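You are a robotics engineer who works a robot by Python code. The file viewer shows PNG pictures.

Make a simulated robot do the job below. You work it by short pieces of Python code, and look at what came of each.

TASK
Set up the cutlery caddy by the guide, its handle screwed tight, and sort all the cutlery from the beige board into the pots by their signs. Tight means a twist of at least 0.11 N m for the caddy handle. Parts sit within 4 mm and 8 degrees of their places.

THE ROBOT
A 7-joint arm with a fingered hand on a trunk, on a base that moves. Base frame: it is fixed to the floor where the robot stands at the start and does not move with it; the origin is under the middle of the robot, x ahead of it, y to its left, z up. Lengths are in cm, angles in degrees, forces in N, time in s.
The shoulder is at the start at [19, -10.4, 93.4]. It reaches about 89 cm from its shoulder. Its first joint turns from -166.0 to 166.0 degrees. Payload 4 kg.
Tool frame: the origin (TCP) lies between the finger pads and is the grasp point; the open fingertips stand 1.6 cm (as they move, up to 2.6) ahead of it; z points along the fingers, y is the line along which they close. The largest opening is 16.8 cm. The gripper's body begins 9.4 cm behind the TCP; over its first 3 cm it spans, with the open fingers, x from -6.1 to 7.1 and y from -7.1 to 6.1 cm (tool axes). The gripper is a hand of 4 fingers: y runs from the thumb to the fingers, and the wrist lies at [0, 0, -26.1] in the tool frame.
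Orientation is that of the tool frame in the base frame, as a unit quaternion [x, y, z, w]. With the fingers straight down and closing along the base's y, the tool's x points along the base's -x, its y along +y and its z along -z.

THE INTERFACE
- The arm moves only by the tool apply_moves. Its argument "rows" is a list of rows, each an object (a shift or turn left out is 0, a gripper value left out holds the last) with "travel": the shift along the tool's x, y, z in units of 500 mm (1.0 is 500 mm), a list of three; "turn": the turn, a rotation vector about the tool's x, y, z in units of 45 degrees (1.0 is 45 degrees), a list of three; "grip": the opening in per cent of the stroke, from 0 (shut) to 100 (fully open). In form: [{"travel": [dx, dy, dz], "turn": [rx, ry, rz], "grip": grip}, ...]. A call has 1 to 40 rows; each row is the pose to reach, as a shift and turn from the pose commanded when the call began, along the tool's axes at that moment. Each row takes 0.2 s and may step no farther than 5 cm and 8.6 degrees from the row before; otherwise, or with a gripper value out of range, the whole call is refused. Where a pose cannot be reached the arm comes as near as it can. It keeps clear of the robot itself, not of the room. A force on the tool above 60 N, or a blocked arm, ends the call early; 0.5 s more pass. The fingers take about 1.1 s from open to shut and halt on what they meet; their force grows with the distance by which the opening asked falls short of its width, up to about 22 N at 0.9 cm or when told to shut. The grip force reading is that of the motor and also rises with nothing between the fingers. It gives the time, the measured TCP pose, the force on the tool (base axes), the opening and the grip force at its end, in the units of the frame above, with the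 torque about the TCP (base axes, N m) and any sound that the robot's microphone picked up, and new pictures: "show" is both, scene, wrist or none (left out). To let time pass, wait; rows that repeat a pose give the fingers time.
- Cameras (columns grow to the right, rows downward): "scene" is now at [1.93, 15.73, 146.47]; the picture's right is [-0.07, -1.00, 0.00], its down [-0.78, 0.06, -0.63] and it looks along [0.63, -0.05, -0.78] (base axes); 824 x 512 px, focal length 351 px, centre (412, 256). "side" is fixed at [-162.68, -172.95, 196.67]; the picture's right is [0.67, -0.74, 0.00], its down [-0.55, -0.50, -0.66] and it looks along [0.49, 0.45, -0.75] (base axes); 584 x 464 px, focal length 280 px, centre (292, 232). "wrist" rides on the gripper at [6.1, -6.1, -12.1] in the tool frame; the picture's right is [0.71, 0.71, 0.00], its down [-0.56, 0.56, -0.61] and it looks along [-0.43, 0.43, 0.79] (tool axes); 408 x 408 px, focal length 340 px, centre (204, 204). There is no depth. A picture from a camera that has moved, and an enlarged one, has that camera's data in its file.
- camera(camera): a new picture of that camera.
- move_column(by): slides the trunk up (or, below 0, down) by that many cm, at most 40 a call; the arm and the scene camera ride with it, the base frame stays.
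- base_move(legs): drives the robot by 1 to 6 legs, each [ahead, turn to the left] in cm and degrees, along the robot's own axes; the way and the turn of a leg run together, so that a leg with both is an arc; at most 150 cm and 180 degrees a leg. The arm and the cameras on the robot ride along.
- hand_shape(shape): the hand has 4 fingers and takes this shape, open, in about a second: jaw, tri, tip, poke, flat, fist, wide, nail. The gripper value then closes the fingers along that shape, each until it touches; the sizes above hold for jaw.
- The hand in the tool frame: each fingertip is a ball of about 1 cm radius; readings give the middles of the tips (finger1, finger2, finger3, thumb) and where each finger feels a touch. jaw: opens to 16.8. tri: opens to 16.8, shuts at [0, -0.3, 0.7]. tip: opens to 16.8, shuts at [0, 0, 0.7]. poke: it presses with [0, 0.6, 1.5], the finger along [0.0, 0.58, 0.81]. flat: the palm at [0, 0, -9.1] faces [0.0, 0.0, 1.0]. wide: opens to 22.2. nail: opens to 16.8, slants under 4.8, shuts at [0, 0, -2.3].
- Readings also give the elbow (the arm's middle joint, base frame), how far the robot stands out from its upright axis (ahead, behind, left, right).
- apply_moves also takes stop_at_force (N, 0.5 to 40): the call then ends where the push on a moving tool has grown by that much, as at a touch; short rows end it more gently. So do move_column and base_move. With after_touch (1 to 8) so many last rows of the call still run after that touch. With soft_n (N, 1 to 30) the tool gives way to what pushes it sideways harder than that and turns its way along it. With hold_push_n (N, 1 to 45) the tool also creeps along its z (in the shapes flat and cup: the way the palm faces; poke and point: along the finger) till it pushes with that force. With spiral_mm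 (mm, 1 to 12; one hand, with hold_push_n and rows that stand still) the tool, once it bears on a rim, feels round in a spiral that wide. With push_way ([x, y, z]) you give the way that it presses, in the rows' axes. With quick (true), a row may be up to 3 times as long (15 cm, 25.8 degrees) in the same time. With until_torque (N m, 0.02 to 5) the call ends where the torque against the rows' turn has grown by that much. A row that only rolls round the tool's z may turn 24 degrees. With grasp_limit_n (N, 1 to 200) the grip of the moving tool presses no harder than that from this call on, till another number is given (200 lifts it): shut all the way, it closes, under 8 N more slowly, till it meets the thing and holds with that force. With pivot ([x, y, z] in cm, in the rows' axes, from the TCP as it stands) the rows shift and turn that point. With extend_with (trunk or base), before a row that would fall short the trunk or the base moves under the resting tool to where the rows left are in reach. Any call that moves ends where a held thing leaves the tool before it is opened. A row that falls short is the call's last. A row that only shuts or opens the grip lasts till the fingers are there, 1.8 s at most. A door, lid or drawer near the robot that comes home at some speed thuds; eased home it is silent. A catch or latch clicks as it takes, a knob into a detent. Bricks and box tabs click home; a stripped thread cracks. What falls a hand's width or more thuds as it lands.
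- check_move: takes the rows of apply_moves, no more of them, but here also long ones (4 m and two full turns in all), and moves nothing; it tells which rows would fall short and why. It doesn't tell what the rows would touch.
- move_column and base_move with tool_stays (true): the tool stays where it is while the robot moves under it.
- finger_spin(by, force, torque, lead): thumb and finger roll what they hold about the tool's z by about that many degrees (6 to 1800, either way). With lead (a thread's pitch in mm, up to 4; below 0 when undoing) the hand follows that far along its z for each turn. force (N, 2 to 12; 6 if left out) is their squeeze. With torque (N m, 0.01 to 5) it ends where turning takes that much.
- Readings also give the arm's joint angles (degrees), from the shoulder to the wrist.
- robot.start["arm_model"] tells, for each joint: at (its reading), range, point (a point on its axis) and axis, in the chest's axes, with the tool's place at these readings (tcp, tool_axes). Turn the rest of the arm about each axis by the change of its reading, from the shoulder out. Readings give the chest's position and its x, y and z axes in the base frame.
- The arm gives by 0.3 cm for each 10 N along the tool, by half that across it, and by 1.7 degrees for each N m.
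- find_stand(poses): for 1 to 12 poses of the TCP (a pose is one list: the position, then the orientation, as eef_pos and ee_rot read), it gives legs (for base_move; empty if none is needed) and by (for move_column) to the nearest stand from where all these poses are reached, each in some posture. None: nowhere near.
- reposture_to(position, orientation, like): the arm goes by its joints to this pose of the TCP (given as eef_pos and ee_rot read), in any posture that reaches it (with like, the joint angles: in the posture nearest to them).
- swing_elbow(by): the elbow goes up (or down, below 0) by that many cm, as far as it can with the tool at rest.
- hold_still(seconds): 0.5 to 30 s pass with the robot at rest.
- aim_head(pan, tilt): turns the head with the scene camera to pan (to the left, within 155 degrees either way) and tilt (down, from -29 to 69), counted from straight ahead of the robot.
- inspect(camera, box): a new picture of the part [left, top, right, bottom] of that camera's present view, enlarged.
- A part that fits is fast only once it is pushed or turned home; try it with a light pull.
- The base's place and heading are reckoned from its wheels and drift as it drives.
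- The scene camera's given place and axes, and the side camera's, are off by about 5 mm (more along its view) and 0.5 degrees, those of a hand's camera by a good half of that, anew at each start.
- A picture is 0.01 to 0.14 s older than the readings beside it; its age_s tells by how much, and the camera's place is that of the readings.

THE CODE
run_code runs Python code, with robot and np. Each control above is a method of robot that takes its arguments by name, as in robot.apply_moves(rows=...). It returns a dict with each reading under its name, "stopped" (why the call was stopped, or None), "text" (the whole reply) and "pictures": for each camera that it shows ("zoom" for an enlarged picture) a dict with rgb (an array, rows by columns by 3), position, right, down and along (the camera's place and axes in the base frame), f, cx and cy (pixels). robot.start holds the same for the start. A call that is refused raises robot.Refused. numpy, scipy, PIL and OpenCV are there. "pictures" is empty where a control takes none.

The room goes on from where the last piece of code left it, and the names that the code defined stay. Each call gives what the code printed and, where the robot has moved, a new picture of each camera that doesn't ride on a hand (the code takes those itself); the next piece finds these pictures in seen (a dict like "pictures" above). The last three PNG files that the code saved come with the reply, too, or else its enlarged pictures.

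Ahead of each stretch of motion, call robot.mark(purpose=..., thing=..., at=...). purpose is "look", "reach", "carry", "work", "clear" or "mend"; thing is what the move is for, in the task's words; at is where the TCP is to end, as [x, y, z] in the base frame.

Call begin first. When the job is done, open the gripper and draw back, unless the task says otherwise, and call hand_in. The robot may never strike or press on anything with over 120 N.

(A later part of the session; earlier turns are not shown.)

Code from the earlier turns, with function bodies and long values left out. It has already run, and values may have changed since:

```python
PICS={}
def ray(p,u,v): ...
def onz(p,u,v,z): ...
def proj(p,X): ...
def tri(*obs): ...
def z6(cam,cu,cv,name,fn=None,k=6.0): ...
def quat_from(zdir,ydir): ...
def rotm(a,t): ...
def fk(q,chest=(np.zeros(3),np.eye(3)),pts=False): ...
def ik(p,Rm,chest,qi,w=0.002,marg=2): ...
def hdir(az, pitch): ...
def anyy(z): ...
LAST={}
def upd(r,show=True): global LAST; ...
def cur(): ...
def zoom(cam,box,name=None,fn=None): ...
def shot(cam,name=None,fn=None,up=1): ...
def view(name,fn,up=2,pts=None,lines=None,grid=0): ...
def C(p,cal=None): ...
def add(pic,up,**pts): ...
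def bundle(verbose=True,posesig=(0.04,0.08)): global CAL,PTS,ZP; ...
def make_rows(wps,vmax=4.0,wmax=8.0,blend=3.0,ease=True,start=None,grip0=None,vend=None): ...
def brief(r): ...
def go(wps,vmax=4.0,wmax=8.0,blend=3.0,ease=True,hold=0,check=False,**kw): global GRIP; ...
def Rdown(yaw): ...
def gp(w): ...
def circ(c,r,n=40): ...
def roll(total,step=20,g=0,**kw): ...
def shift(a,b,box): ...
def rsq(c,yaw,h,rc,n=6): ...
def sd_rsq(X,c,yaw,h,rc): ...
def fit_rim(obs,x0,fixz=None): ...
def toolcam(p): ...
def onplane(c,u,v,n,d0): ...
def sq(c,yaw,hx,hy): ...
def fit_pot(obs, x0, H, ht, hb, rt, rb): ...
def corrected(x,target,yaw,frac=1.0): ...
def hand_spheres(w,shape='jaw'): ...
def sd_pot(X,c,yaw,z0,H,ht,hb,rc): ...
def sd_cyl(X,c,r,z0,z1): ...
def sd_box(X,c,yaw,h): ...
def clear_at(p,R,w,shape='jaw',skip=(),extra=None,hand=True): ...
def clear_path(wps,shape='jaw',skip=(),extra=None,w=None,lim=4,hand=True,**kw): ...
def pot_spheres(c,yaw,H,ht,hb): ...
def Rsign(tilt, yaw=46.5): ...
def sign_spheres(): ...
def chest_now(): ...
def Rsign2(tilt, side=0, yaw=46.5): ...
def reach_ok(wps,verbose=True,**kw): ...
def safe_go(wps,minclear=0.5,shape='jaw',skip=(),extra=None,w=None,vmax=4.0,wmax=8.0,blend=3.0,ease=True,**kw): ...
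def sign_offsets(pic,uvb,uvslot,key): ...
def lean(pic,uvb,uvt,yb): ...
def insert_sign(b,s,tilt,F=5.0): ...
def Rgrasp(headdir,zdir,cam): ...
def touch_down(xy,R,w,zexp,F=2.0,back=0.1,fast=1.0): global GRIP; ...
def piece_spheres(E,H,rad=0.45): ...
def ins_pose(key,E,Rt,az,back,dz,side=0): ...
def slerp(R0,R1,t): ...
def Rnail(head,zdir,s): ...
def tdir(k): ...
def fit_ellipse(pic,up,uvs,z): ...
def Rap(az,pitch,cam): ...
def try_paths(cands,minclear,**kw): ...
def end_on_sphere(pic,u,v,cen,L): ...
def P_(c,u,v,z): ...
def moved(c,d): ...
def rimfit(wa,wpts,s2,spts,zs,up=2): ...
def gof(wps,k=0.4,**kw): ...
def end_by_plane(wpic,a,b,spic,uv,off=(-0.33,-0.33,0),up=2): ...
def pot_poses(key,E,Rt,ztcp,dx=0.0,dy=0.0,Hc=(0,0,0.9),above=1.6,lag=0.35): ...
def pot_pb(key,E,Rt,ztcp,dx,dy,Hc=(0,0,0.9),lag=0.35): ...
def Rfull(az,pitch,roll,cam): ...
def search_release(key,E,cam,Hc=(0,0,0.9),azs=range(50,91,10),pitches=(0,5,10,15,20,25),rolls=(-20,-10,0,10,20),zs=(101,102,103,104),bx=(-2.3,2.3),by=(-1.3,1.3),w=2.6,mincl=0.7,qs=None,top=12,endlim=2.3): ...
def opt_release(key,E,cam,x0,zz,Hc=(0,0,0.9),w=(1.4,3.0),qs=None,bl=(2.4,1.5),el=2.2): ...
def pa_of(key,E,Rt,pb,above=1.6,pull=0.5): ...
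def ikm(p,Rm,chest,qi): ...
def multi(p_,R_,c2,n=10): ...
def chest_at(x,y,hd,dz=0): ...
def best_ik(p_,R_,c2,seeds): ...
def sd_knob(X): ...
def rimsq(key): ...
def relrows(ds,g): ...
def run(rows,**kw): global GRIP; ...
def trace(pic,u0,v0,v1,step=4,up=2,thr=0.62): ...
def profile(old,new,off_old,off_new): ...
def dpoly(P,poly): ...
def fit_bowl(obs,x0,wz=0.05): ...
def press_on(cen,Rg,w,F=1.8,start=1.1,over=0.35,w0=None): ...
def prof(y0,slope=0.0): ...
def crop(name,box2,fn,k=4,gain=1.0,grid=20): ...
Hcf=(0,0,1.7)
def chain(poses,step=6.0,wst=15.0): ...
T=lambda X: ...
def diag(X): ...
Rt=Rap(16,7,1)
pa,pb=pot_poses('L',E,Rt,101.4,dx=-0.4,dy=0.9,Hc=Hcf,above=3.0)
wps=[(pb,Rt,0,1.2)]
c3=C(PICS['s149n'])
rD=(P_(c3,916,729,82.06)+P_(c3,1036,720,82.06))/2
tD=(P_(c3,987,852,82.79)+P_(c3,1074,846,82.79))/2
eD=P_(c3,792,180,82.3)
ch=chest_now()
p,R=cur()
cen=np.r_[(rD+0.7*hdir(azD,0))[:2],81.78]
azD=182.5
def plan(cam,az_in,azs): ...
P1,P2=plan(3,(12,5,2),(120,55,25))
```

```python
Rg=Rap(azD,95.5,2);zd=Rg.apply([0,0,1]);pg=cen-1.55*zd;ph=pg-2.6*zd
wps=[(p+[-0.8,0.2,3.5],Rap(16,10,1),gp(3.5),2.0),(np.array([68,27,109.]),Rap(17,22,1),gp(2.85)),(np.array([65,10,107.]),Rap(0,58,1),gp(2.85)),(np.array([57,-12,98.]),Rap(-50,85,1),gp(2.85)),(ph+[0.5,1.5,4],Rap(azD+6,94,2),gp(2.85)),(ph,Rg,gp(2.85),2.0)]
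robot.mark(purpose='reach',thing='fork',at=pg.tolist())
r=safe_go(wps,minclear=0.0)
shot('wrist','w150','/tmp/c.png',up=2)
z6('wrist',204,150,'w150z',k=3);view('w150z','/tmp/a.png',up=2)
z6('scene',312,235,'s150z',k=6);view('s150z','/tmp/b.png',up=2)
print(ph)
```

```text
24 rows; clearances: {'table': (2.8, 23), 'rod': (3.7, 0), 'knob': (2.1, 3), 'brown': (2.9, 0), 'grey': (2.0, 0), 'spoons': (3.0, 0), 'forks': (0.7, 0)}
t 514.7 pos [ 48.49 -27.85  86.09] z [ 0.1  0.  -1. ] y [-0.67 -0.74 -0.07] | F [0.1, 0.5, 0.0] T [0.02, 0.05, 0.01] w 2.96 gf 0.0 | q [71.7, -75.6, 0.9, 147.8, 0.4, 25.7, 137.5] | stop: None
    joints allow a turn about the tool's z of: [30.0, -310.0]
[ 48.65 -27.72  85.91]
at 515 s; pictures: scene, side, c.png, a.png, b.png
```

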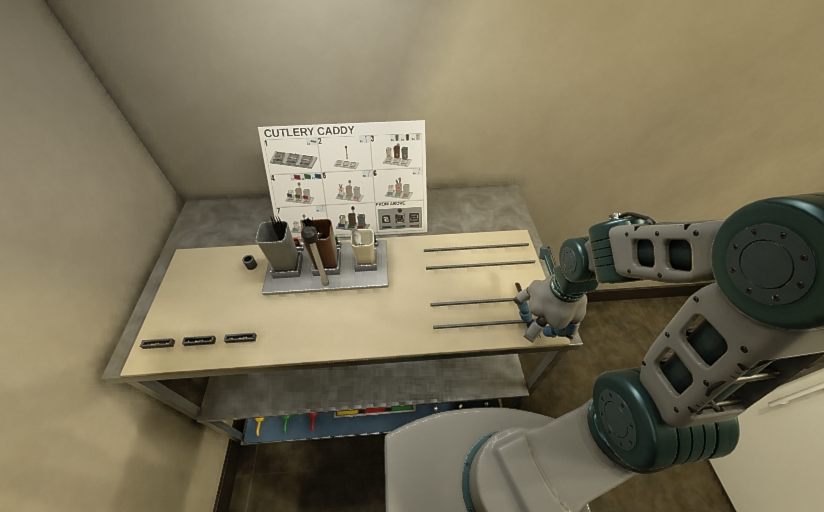

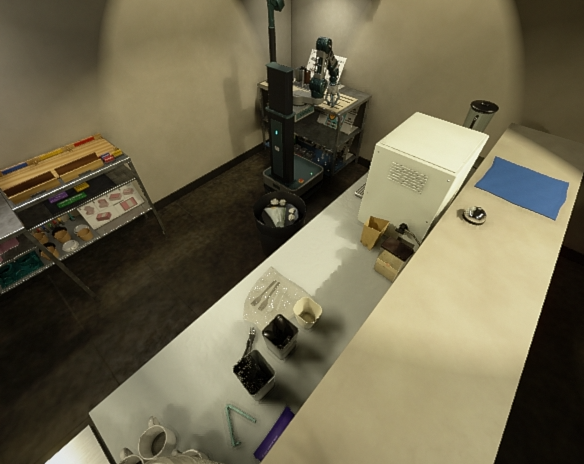

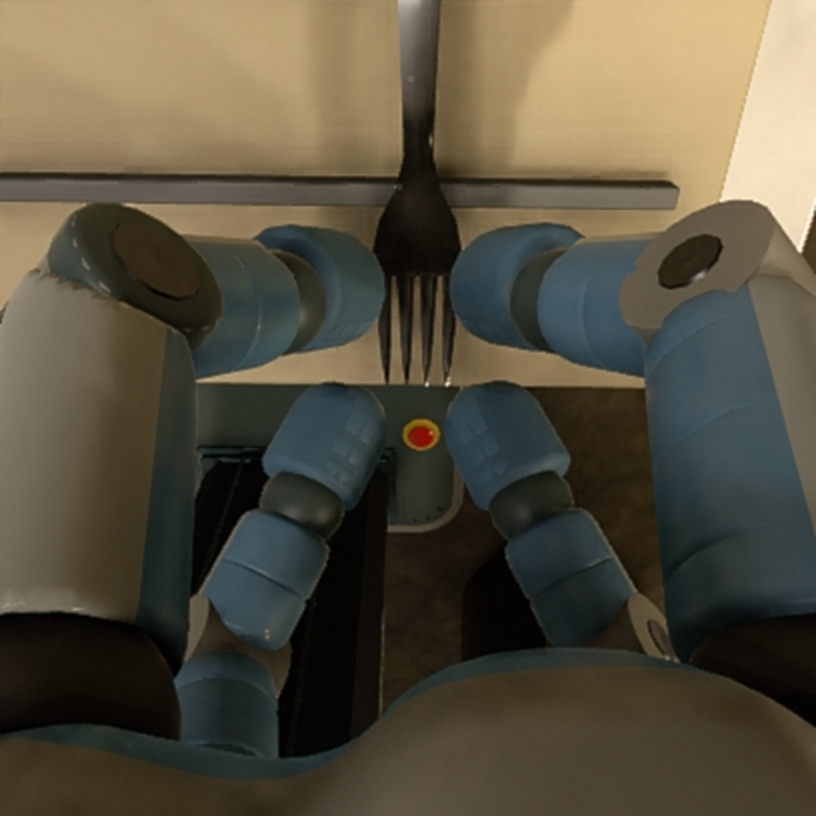

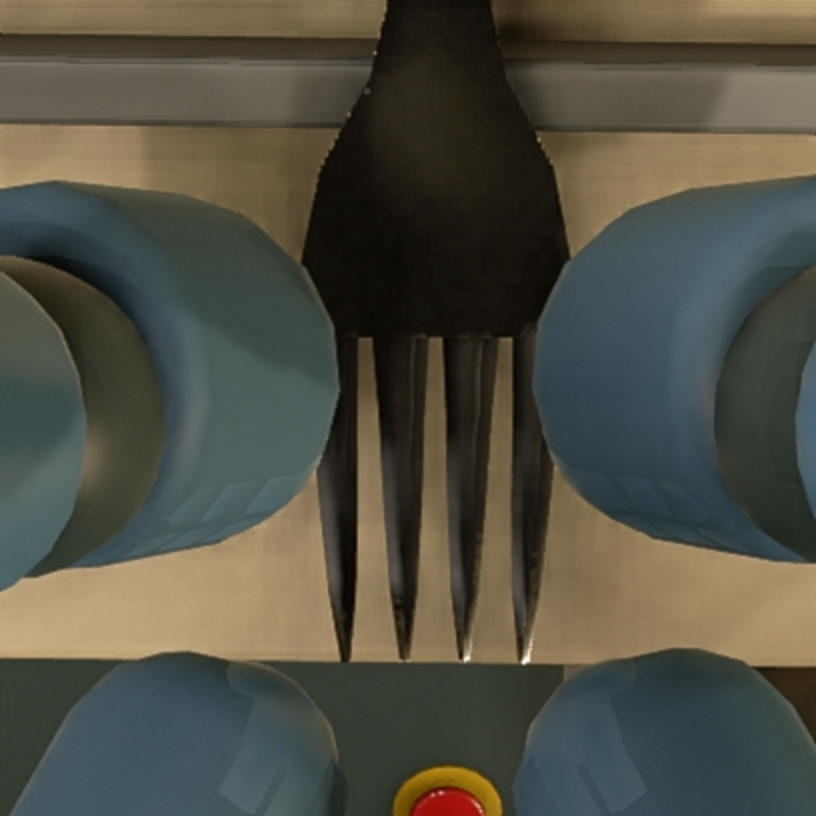

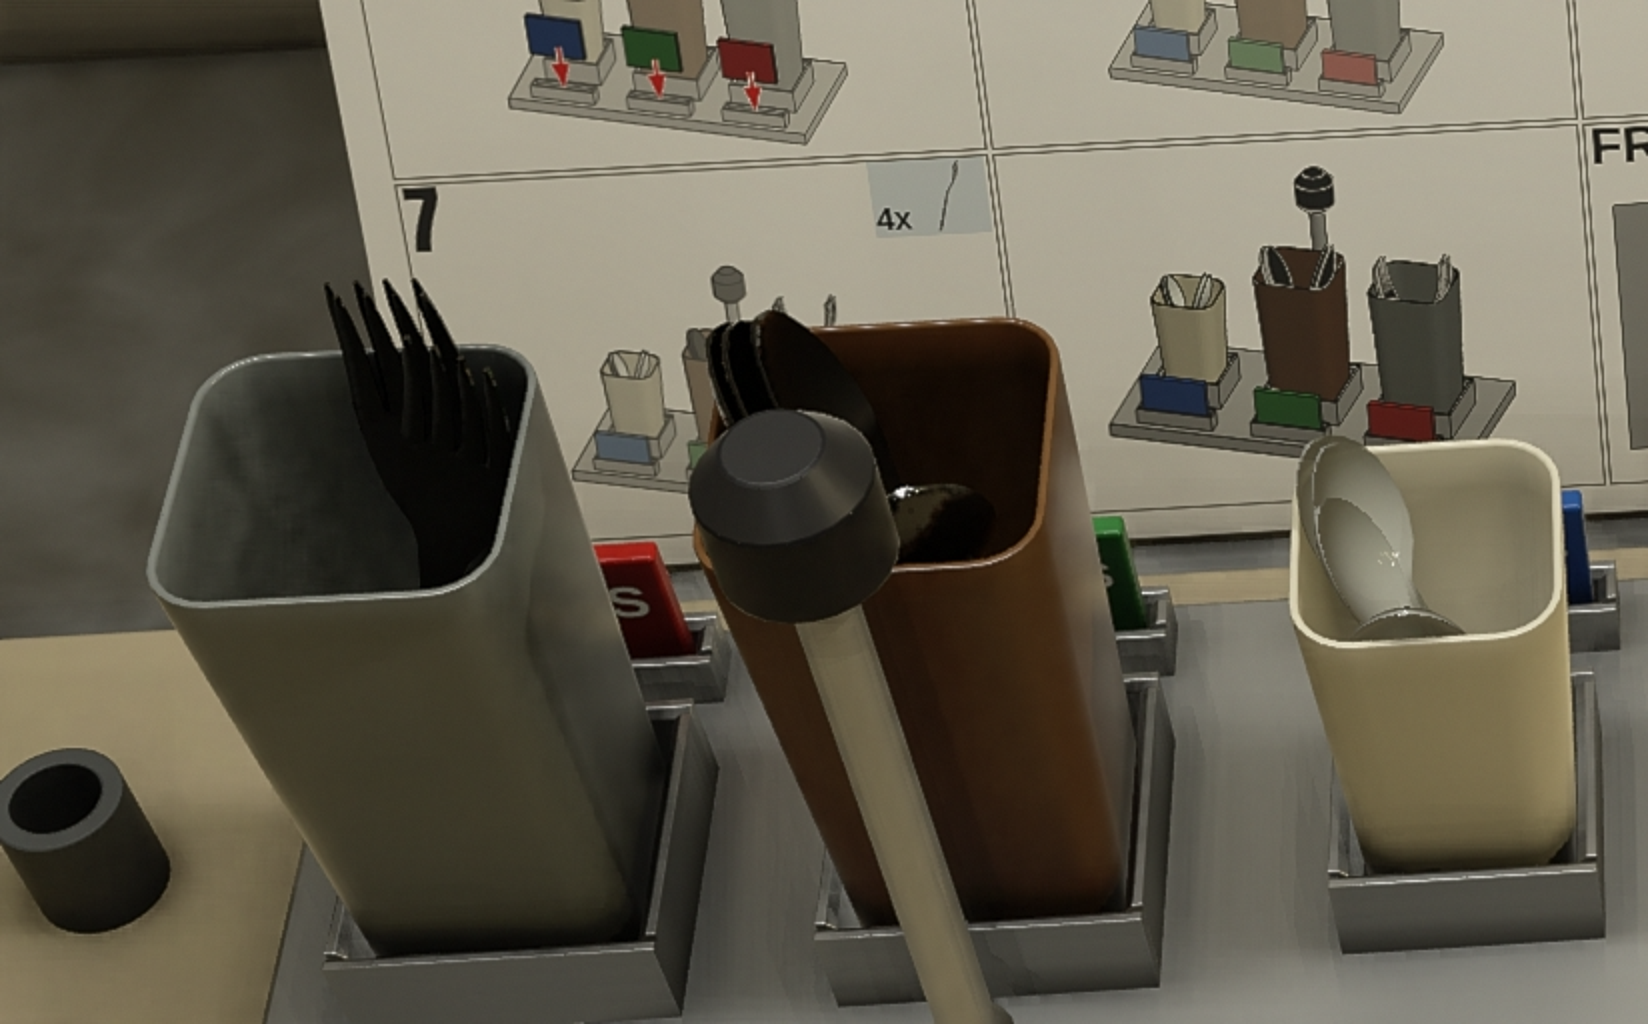

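```python
c2=C(PICS['w150z']);c0=C(PICS['w150'])
root=P_(c2,436,337,82.06);tip=(P_(c2,345,662,82.79)+P_(c2,525,664,82.79))/2;hd=P_(c0,419,3,82.4)
print(root.round(2),tip.round(2),hd.round(2),np.degrees(np.arctan2(*(tip-hd)[[1,0]]))%360,'rail',P_(c2,300,126,81.95).round(2),P_(c2,600,131,81.95).round(2))
print(tri((c2,436/2,337/2),(c3,977/2,725/2)),tri((c2,435/2,663/2),(c3,1030/2,849/2)))
cen=np.r_[(root+0.7*hdir(azD,0))[:2],81.78];print(cen)
pg=cen-1.55*zd
print(reach_ok([(pg-1.3*zd,Rg,gp(2.85),0.9),(pg+0.3*zd,Rg,gp(2.85),0.16)],blend=0,ease=False))
```

```text
[ 49.69 -27.98  82.06] [ 46.86 -28.1   82.79] [ 55.78 -27.71  82.4 ] 182.4920647218864 rail [ 51.42 -26.78  81.95] [ 51.49 -29.25  81.95]
(array([ 49.73, -27.85,  81.99]), [0.15, 0.15]) (array([ 46.87, -27.93,  82.66]), [0.19, 0.19])
[ 48.99 -28.01  81.78]
True
at 515 s; pictures: scene, side
```

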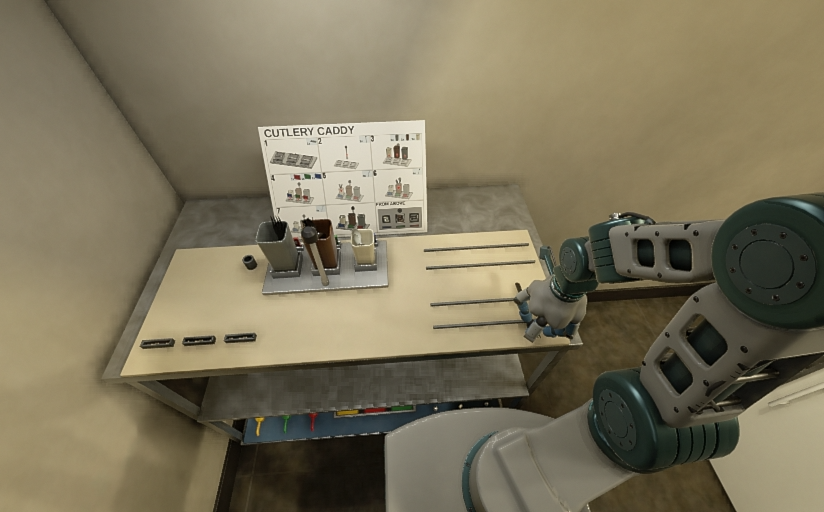

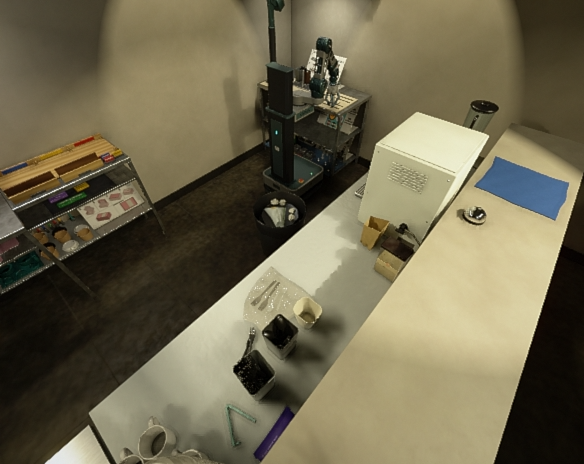

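```python
cen=np.array([48.97,-27.94,81.78])
r=press_on(cen,Rg,2.85,start=1.3,over=0.35)
z6('wrist',204,165,'w151z',k=3);view('w151z','/tmp/a.png',up=2)
```

```text
t 517.5 pos [ 49.  -27.9  83.7] z [ 0.1  0.  -1. ] y [-0.67 -0.74 -0.07] | F [-0.2, 0.5, 0.4] T [0.02, -0.02, -0.05] w 2.96 gf 0.0 | q [84.5, -89.4, 12.9, 139.1, 0.5, 22.5, 138.4] | stop: stopped in row 11: the force on the tool changed by as much as was asked; the commanded pose now lies on the row's line, as far along as the tool got
    touch: [[2.47, -0.41, 1.85], -, -, -]
    joints allow a turn about the tool's z of: [30.0, -310.0]
    stopped in row 11: the force on the tool changed by as much as was asked; the commanded pose now lies on the row's line, as far along as the tool got
[[2.44, -0.04, 0.73], [0.0, 2.33, 0.6], [-2.43, 0.02, 0.69], [0.0, -2.41, 0.53]] planned [ 48.82 -27.95  83.32]
at 518 s; pictures: scene, side, a.png
```

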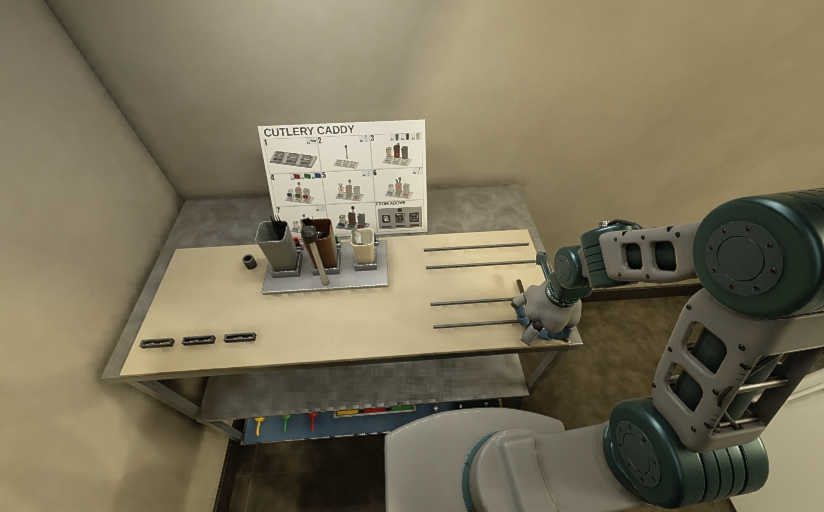

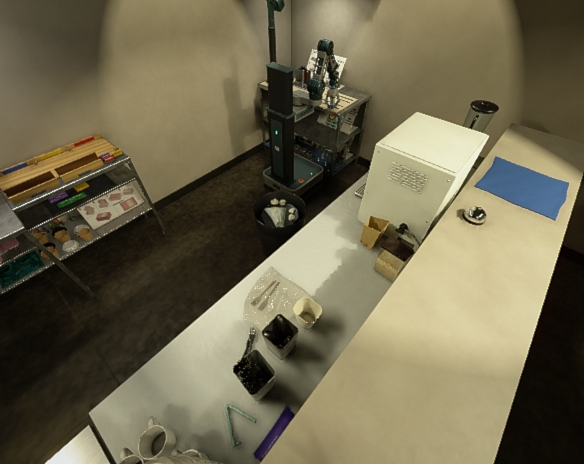

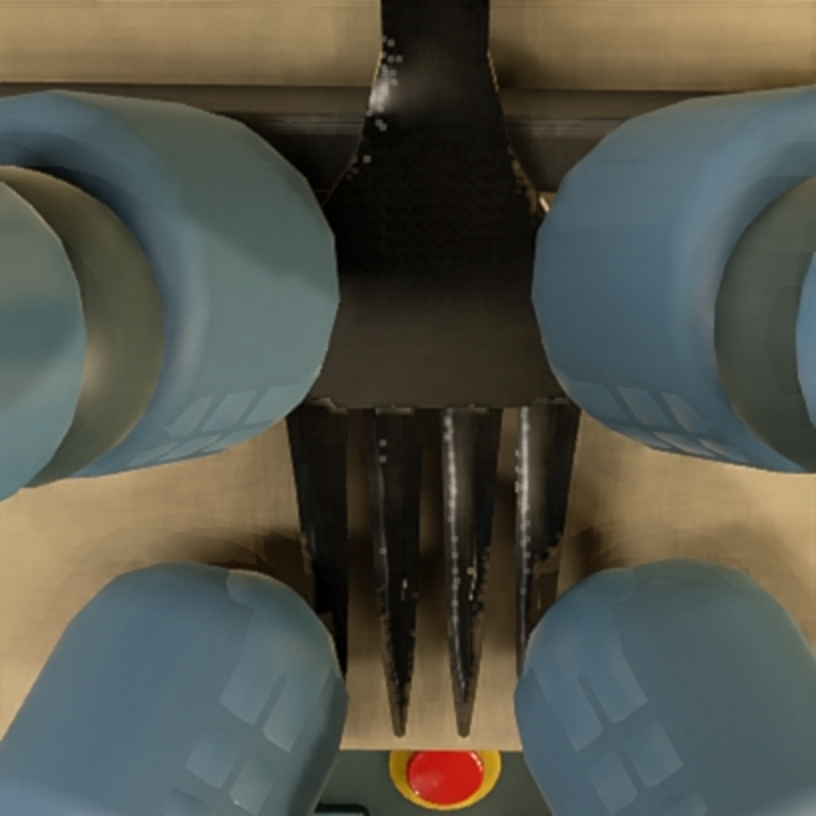

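```python
p,R=cur();c2=C(PICS['w151z'])
print(P_(c2,434,407,82.0).round(2),P_(c2,432,736,82.55).round(2),'rail',P_(c2,548,192,81.95).round(2),P_(c2,540,122,81.95).round(2),'touch',(p+R.apply(LAST['touch'][0])).round(2))
print(LAST['chest position'],LAST['trunk travel left (down, up)'])
```

```text
[ 49.59 -27.81  82.  ] [ 46.88 -27.93  82.55] rail [ 51.33 -28.56  81.95] [ 51.85 -28.46  81.95] touch [ 51.27 -29.26  82.07]
[12.62, -14.26, 108.31] [-56.7, 2.3]
at 518 s; pictures: none, as the robot has not moved
```

```python
ds=[[-0.15,-0.01,0.02],[-0.3,-0.02,0.0],[-0.33,-0.02,-0.14],[-0.33,-0.02,-0.28],[-0.32,-0.02,-0.42],[-0.31,-0.02,-0.55],[-0.3,-0.02,-0.68]]
r=run(relrows(ds,gp(2.85)),stop_at_force=1.8,grasp_limit_n=2.5)
z6('wrist',204,165,'w152z',k=3);view('w152z','/tmp/a.png',up=2)
```

```text
t 519.4 pos [ 48.63 -27.83  83.22] z [ 0.1  0.  -1. ] y [-0.67 -0.74 -0.07] | F [-0.3, -0.5, 0.8] T [0.01, 0.01, 0.01] w 2.96 gf 0.0 | q [84.9, -89.8, 12.7, 139.6, 0.5, 22.1, 138.5] | stop: stopped in row 7: the force on the tool changed by as much as was asked; the commanded pose now lies on the row's line, as far along as the tool got
    touch: [-, -, [-2.44, 0.55, 1.69], -]
    joints allow a turn about the tool's z of: [30.0, -310.0]
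    stopped in row 7: the force on the tool changed by as much as was asked; the commanded pose now lies on the row's line, as far along as the tool got
[[2.44, -0.04, 0.73], [0.0, 2.33, 0.6], [-2.41, -0.02, 0.63], [0.0, -2.41, 0.53]]
at 519 s; pictures: scene, side, a.png
```

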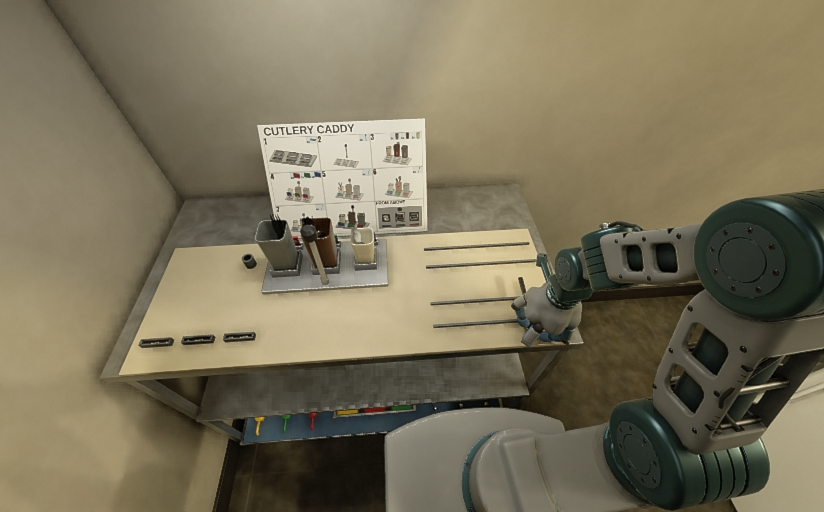

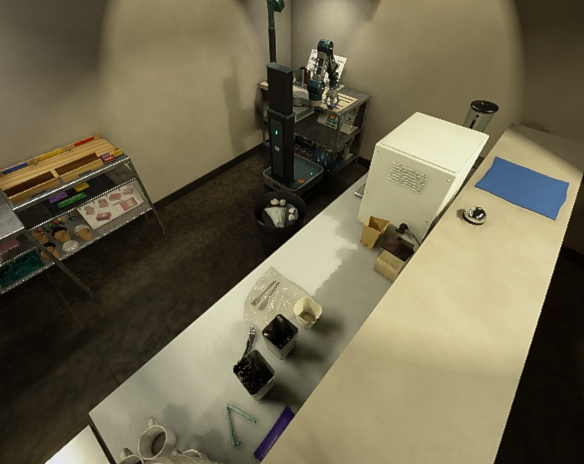

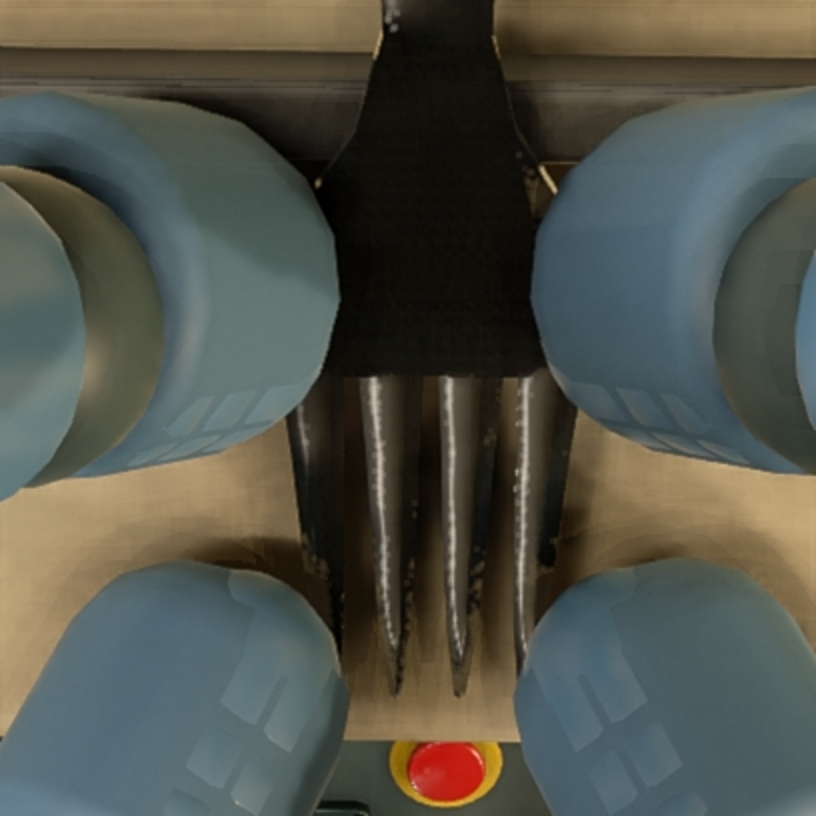

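```python
r=run(relrows([[0,0,.03],[0,0,.05],[0,0,.07]]+[[0,0,.07]]*3,0),grasp_limit_n=3.0)
z6('wrist',204,165,'w153z',k=3);view('w153z','/tmp/a.png',up=2)
```

```text
t 520.8 pos [ 48.66 -27.75  83.27] z [ 0.1  0.  -1. ] y [-0.67 -0.74 -0.07] | F [-0.7, 0.6, 2.2] T [-0.01, -0.05, -0.04] w 1.69 gf 3.6 | q [85.1, -90.0, 11.8, 139.5, 0.5, 23.1, 138.5] | stop: None
    mean force: [-0.16, 0.36, 2.07]
    touch: [[1.94, -0.4, 1.72], [-0.63, 1.98, 1.82], [-1.92, 0.59, 1.77], [0.45, -1.84, 1.59]]
    joints allow a turn about the tool's z of: [30.0, -310.0]
[[1.95, -0.03, 0.68], [-0.01, 1.83, 0.67], [-1.94, -0.06, 0.73], [0.02, -1.9, 0.71]]
at 521 s; pictures: scene, side, a.png
```

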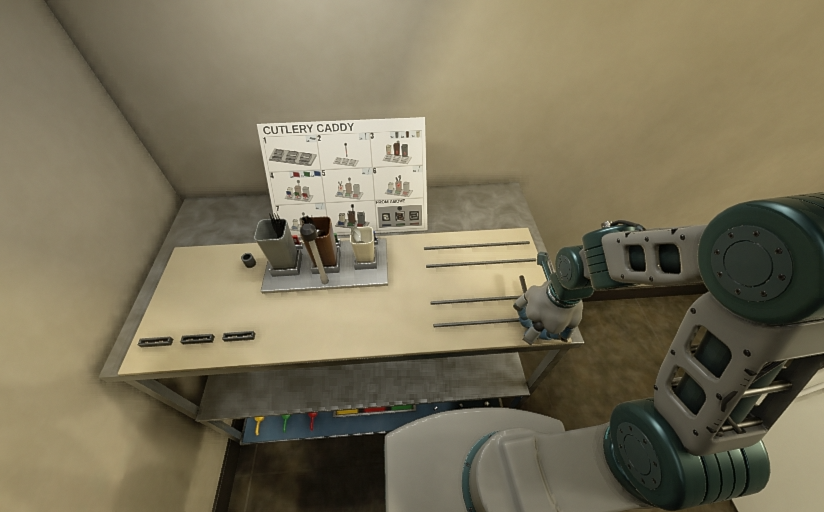

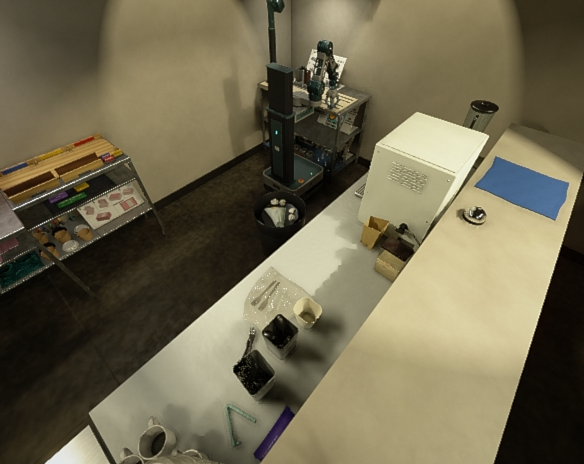

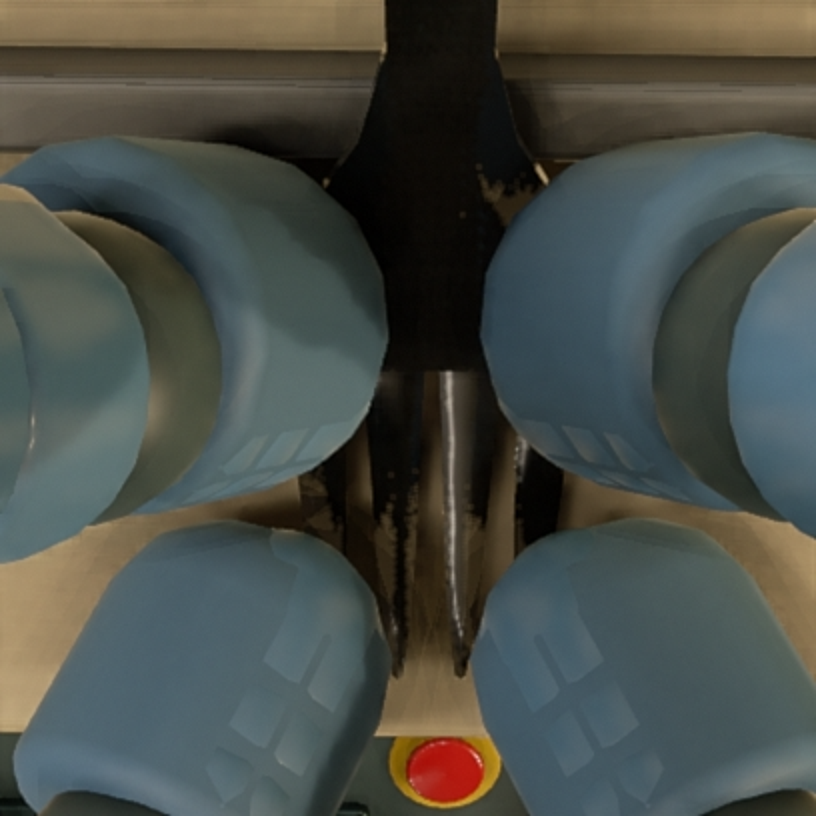

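```python
robot.mark(purpose='carry',thing='fork',at=[68.8,32.0,101.5])
r=run(relrows([[0,0,0.0],[0,0,0.1],[0,0,0.3],[0,0,0.6],[0.05,0,1.1],[0.15,0,1.7]],0),grasp_limit_n=5)
shot('wrist','w154','/tmp/a.png',up=2)
z6('scene',535,305,'s154z',k=6);view('s154z','/tmp/c.png',up=2)
print(LAST['chest position'])
```

```text
t 522.3 pos [ 48.8  -27.86  84.96] z [ 0.1  0.  -1. ] y [-0.67 -0.74 -0.07] | F [-0.8, -0.3, 0.4] T [-0.03, -0.01, 0.01] w 1.72 gf 3.0 | q [84.8, -89.9, 8.6, 138.8, 0.5, 26.9, 138.6] | stop: None
    touch: [[1.87, -0.45, 1.62], [-0.61, 1.9, 1.69], [-1.92, 0.57, 1.77], [0.41, -1.93, 1.65]]
    joints allow a turn about the tool's z of: [30.0, -310.0]
[[1.95, -0.03, 0.68], [0.07, 1.89, 0.73], [-1.86, 0.05, 0.71], [0.0, -1.85, 0.66]]
[12.71, -14.19, 107.73]
at 522 s; pictures: scene, side, a.png, c.png
```

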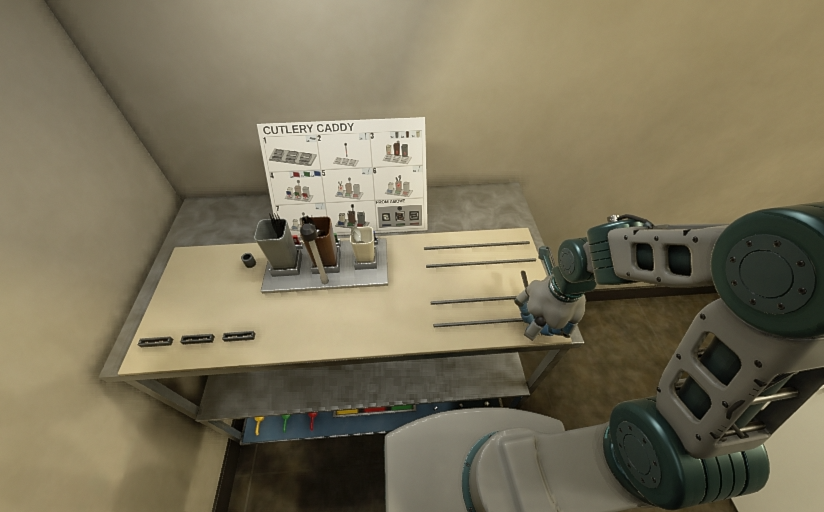

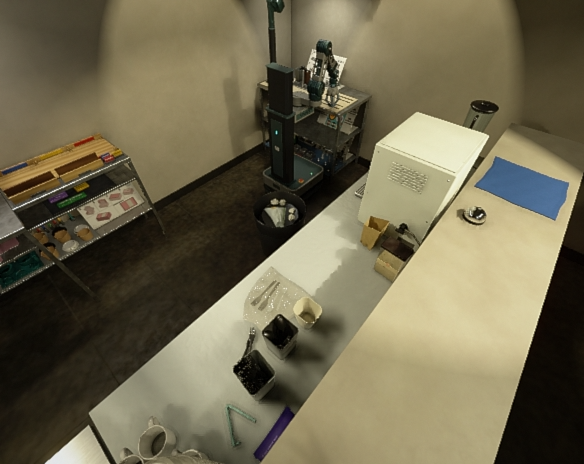

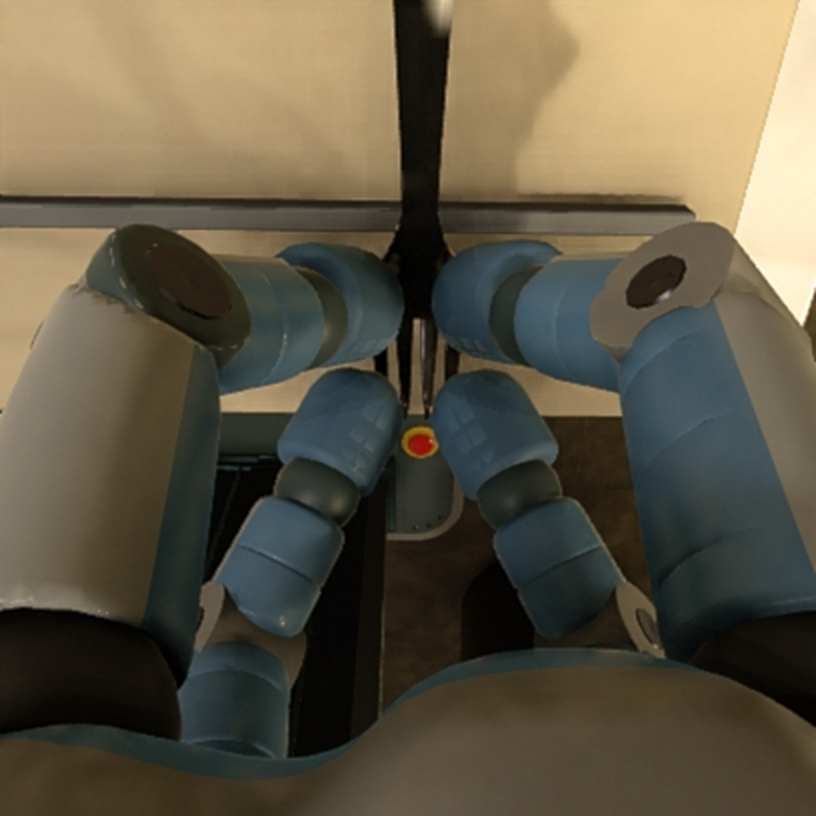

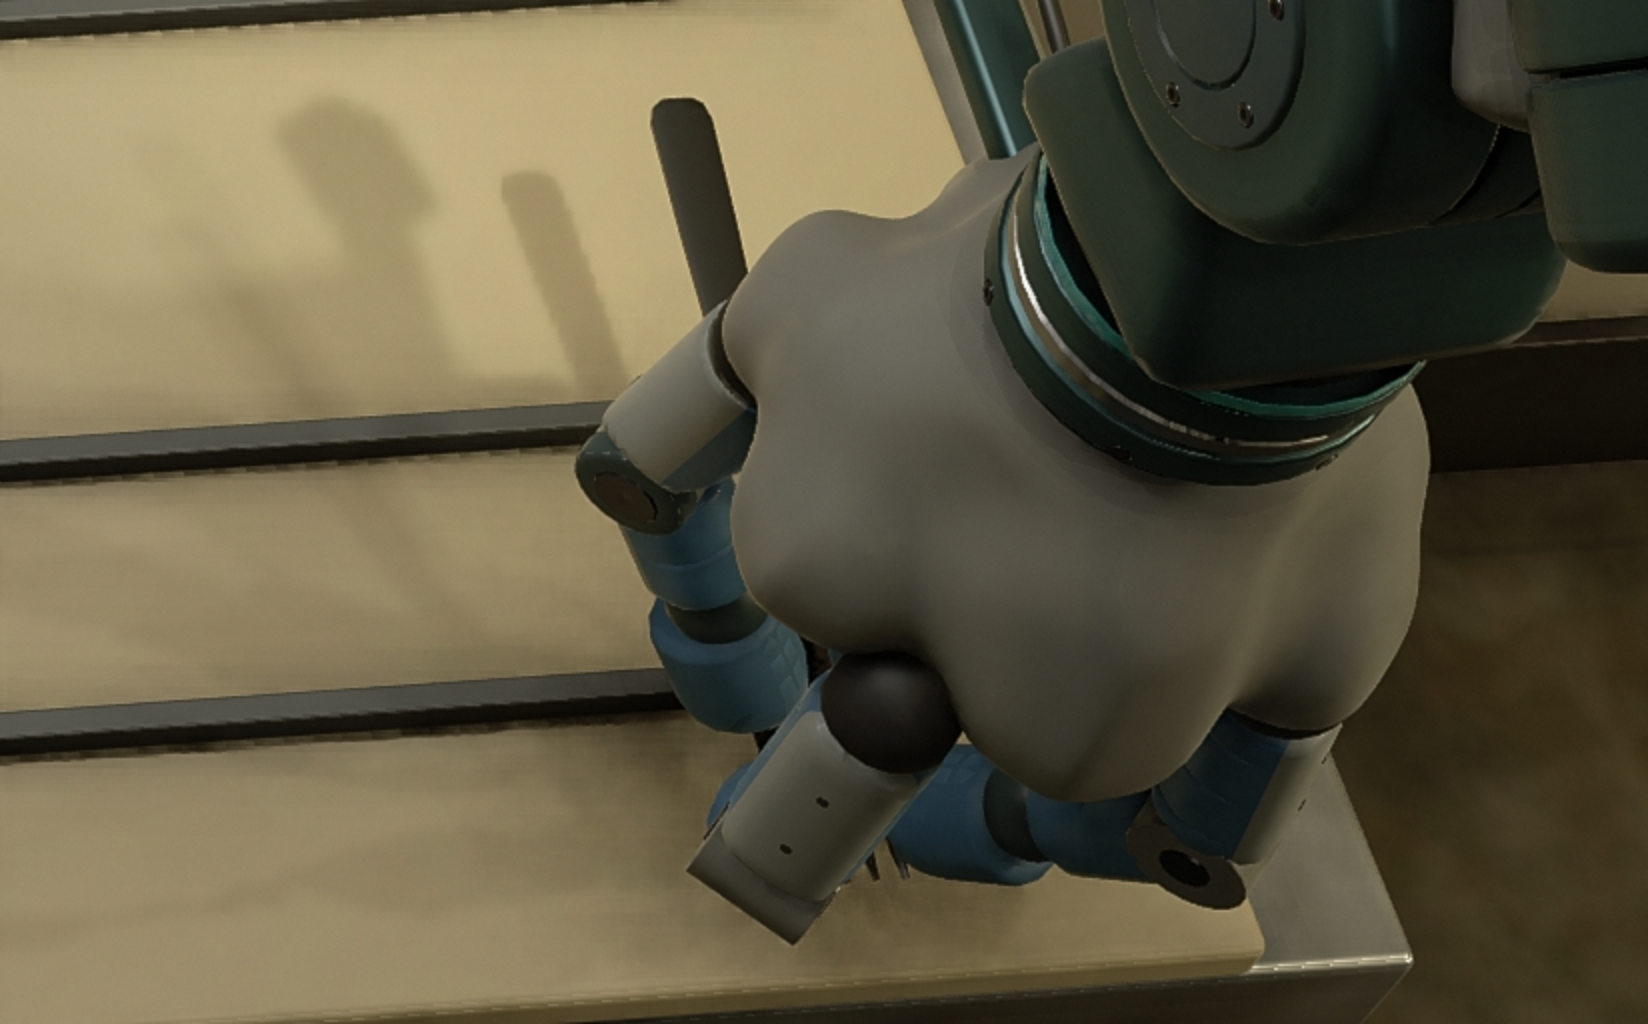

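```python
p,R=cur();root=np.array([0.44,-0.44,1.75])
sol,D=end_on_sphere('s154z',678/2,98/2,p+R.apply(root),12.65);Es=[R.inv().apply(s-p) for s in sol];print(np.round(Es,2))
E=min(Es,key=lambda e:abs(e[2]))
Rt=Rap(16,7,2)
pa,pb=pot_poses('L',E,Rt,101.5,dx=-0.3,dy=1.0,Hc=Hcf,above=3.0)
print({k:round(v,1) for k,v in clear_at(pb,Rt,2.0).items() if v<3})
ex=piece_spheres(E,np.array(Hcf,float));g=0
wps=[(p+[1.0,0.5,3],Rap(186,94,2),g,1.5),(np.array([57,-20,94.]),Rap(250,90,2),g,3.0),(np.array([65,-9,101.]),Rap(325,78,2),g,3.0),(np.array([72,8,111.5]),Rap(372,38,2),g,3.0),(np.array([72.5,23,115.]),Rap(18,12,2),g,2.6),(pa+[0.2,-1,1],Rt,g,2.2),(pa,Rt,g,1.0)]
mk=dict(wmax=7.5)
rows,_=make_rows(wps,**mk);print(len(rows))
if len(rows)<=40: ok=reach_ok(wps,**mk);cl=clear_path(wps,extra=ex,w=1.8,**mk);print(ok,cl)
chain([(w_[0],w_[1]) for w_ in wps]+[(pb,Rt)])
```

```text
[[ 5.01 -8.92 -6.45]
 [ 8.97 -9.43 -0.79]]
tilt 17.9 end at release [-1.7  0.5 88.7] pa [ 71.4  32.7 111.6] pb [ 70.   32.2 101.5]
{'knob': 2.2, 'brown': 2.7, 'grey': 1.1, 'spoons': 2.8, 'forks': -0.0}
42
[1, 6, 12, 17, 20, 22, 23, 25]
every row is in reach
fingertips at the last pose, as now bent (base frame): [[70.4, 33.5, 100.1], [70.7, 33.6, 102.7], [71.4, 31.1, 102.7], [71.1, 31.0, 100.1]]
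at 522 s; pictures: scene, side
```

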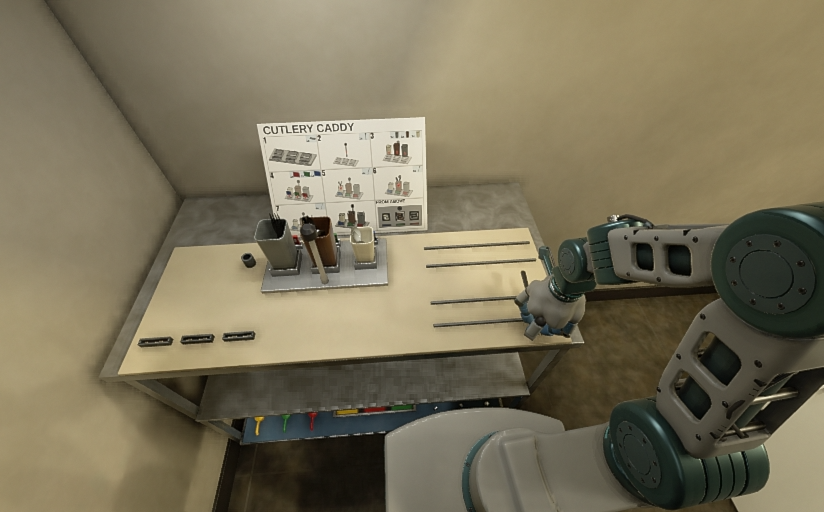

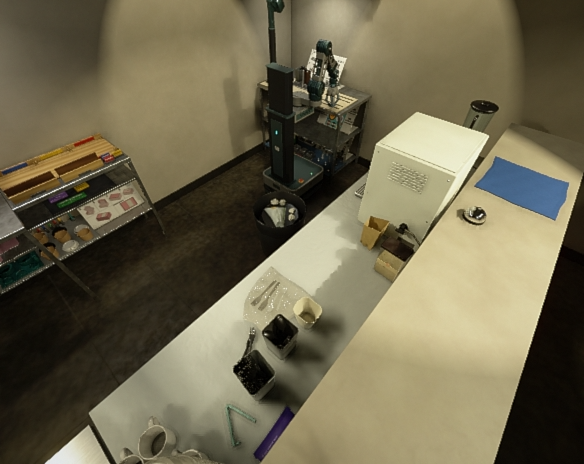

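```python
o,d=ray(C(PICS['s154z']),678/2,98/2);ot=R.inv().apply(o-p);dt=R.inv().apply(d)
for c_ in(-0.4,-0.2,0,0.2):
    t=(c_-ot[0]-ot[1])/(dt[0]+dt[1]);e=ot+dt*t;print(c_,e.round(2),round(np.linalg.norm(e-root),2))
E=np.array([9.2,-9.45,-0.45]);ex=piece_spheres(E,np.array(Hcf,float))
pa,pb=pot_poses('L',E,Rt,101.5,dx=-0.4,dy=1.0,Hc=Hcf,above=3.0)
wps[-2]=(pa+[0.2,-1,1],Rt,g,2.4);wps[-1]=(pa,Rt,g,1.2)
mk=dict(wmax=8.0)
rows,_=make_rows(wps,**mk);print(len(rows))
if len(rows)<=40:
    ok=reach_ok(wps,**mk);cl=clear_path(wps,extra=ex,w=1.8,**mk);print(ok,cl)
    if ok and cl>0.5:
        r=go(wps,**mk)
        shot('wrist','w155','/tmp/a.png',up=2)
```

```text
-0.4 [ 9.04 -9.44 -0.69] 12.68
-0.2 [ 9.27 -9.47 -0.36] 12.8
0 [ 9.5  -9.5  -0.03] 12.93
0.2 [ 9.73 -9.53  0.3 ] 13.08
tilt 16.3 end at release [-1.7  0.6 88.5] pa [ 71.   32.4 111.8] pb [ 69.7  32.  101.5]
40
40 rows; clearances: {'table': (1.4, 0), 'knob': (3.0, 33), 'grey': (2.9, 39), 'spoons': (3.3, 35), 'forks': (1.0, 39)}
True 1.0
t 530.7 pos [ 71.31  32.2  111.83] z [ 0.95  0.27 -0.13] y [-0.1  0.7  0.7] | F [-0.6, 0.5, 0.2] T [0.0, -0.01, -0.02] w 1.76 gf 5.0 | q [10.8, -93.3, 43.6, 77.4, 67.5, -4.7, -16.2] | stop: None
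    touch: [[2.06, -0.32, 1.61], -, -, [0.45, -1.85, 1.46]]
    joints allow a turn about the tool's z of: [220.0, -160.0]
at 531 s; pictures: scene, side, a.png
```

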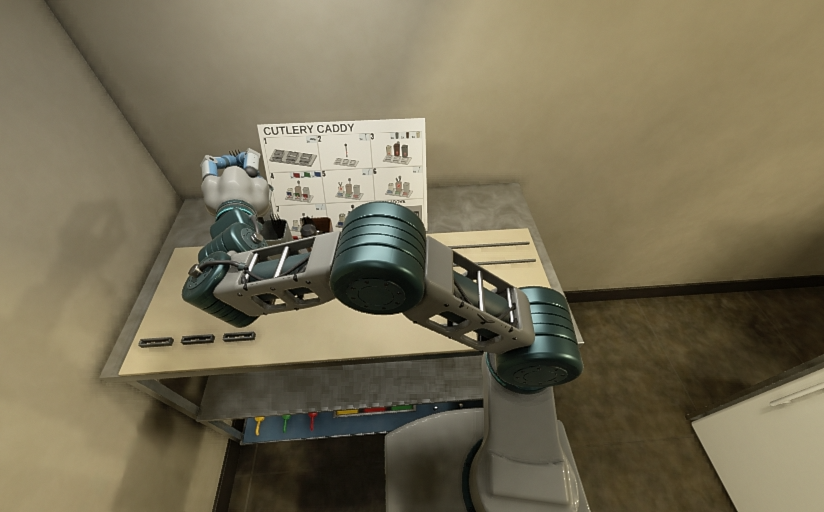

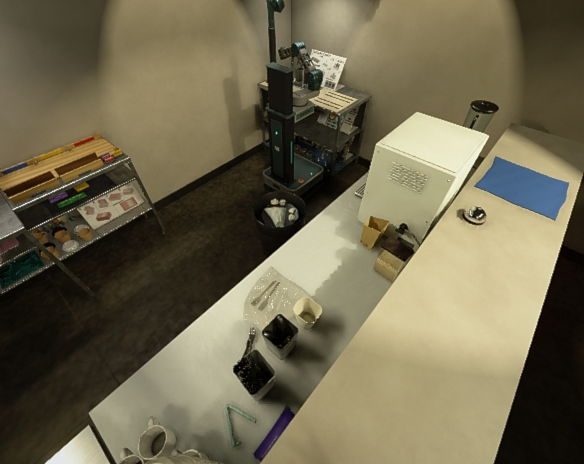

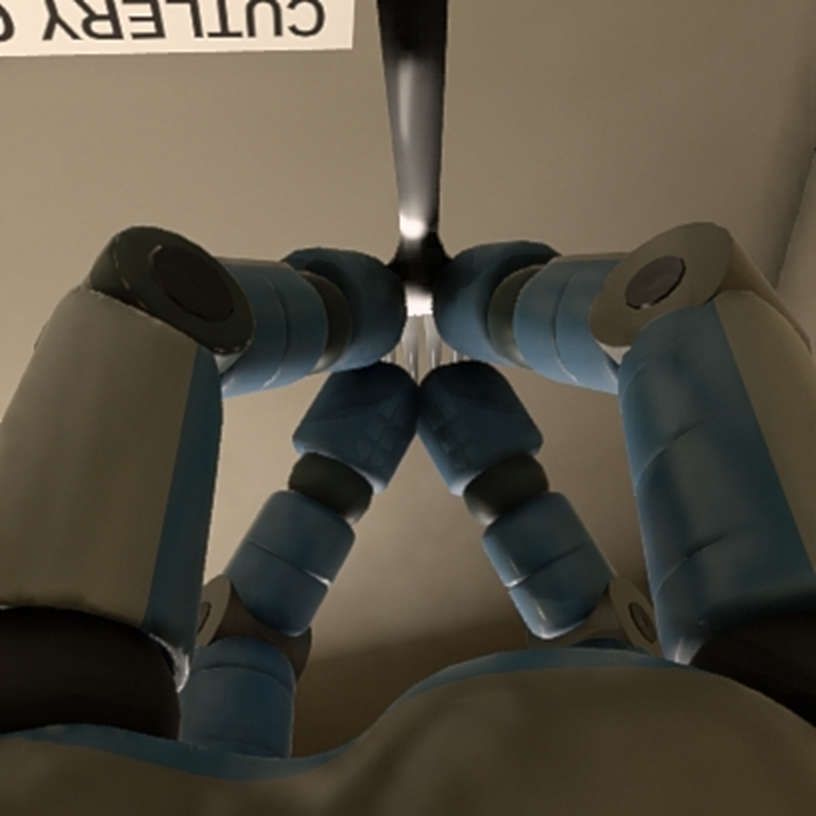

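```python
p,R=cur()
z6('scene',255,200,'s155z',k=4);view('s155z','/tmp/a.png',up=2,pts=[p+R.apply(E),p+R.apply(Hcf)])
u,v=proj(C(shot('side','sd155')),p+[0,0,-6]);z6('side',u,v,'sd155z',k=6);view('sd155z','/tmp/b.png',up=2,pts=[p+R.apply(E),p+R.apply(Hcf)])
z6('wrist',208,100,'w155z',k=2);view('w155z','/tmp/c.png',up=2)
print(LAST['fingertips'])
```

```text
[[1.8, 0.0, 0.65], [0.05, 1.15, 0.32], [-1.19, 0.0, 0.41], [0.04, -1.7, 0.61]]
at 531 s; pictures: a.png, b.png, c.png
```

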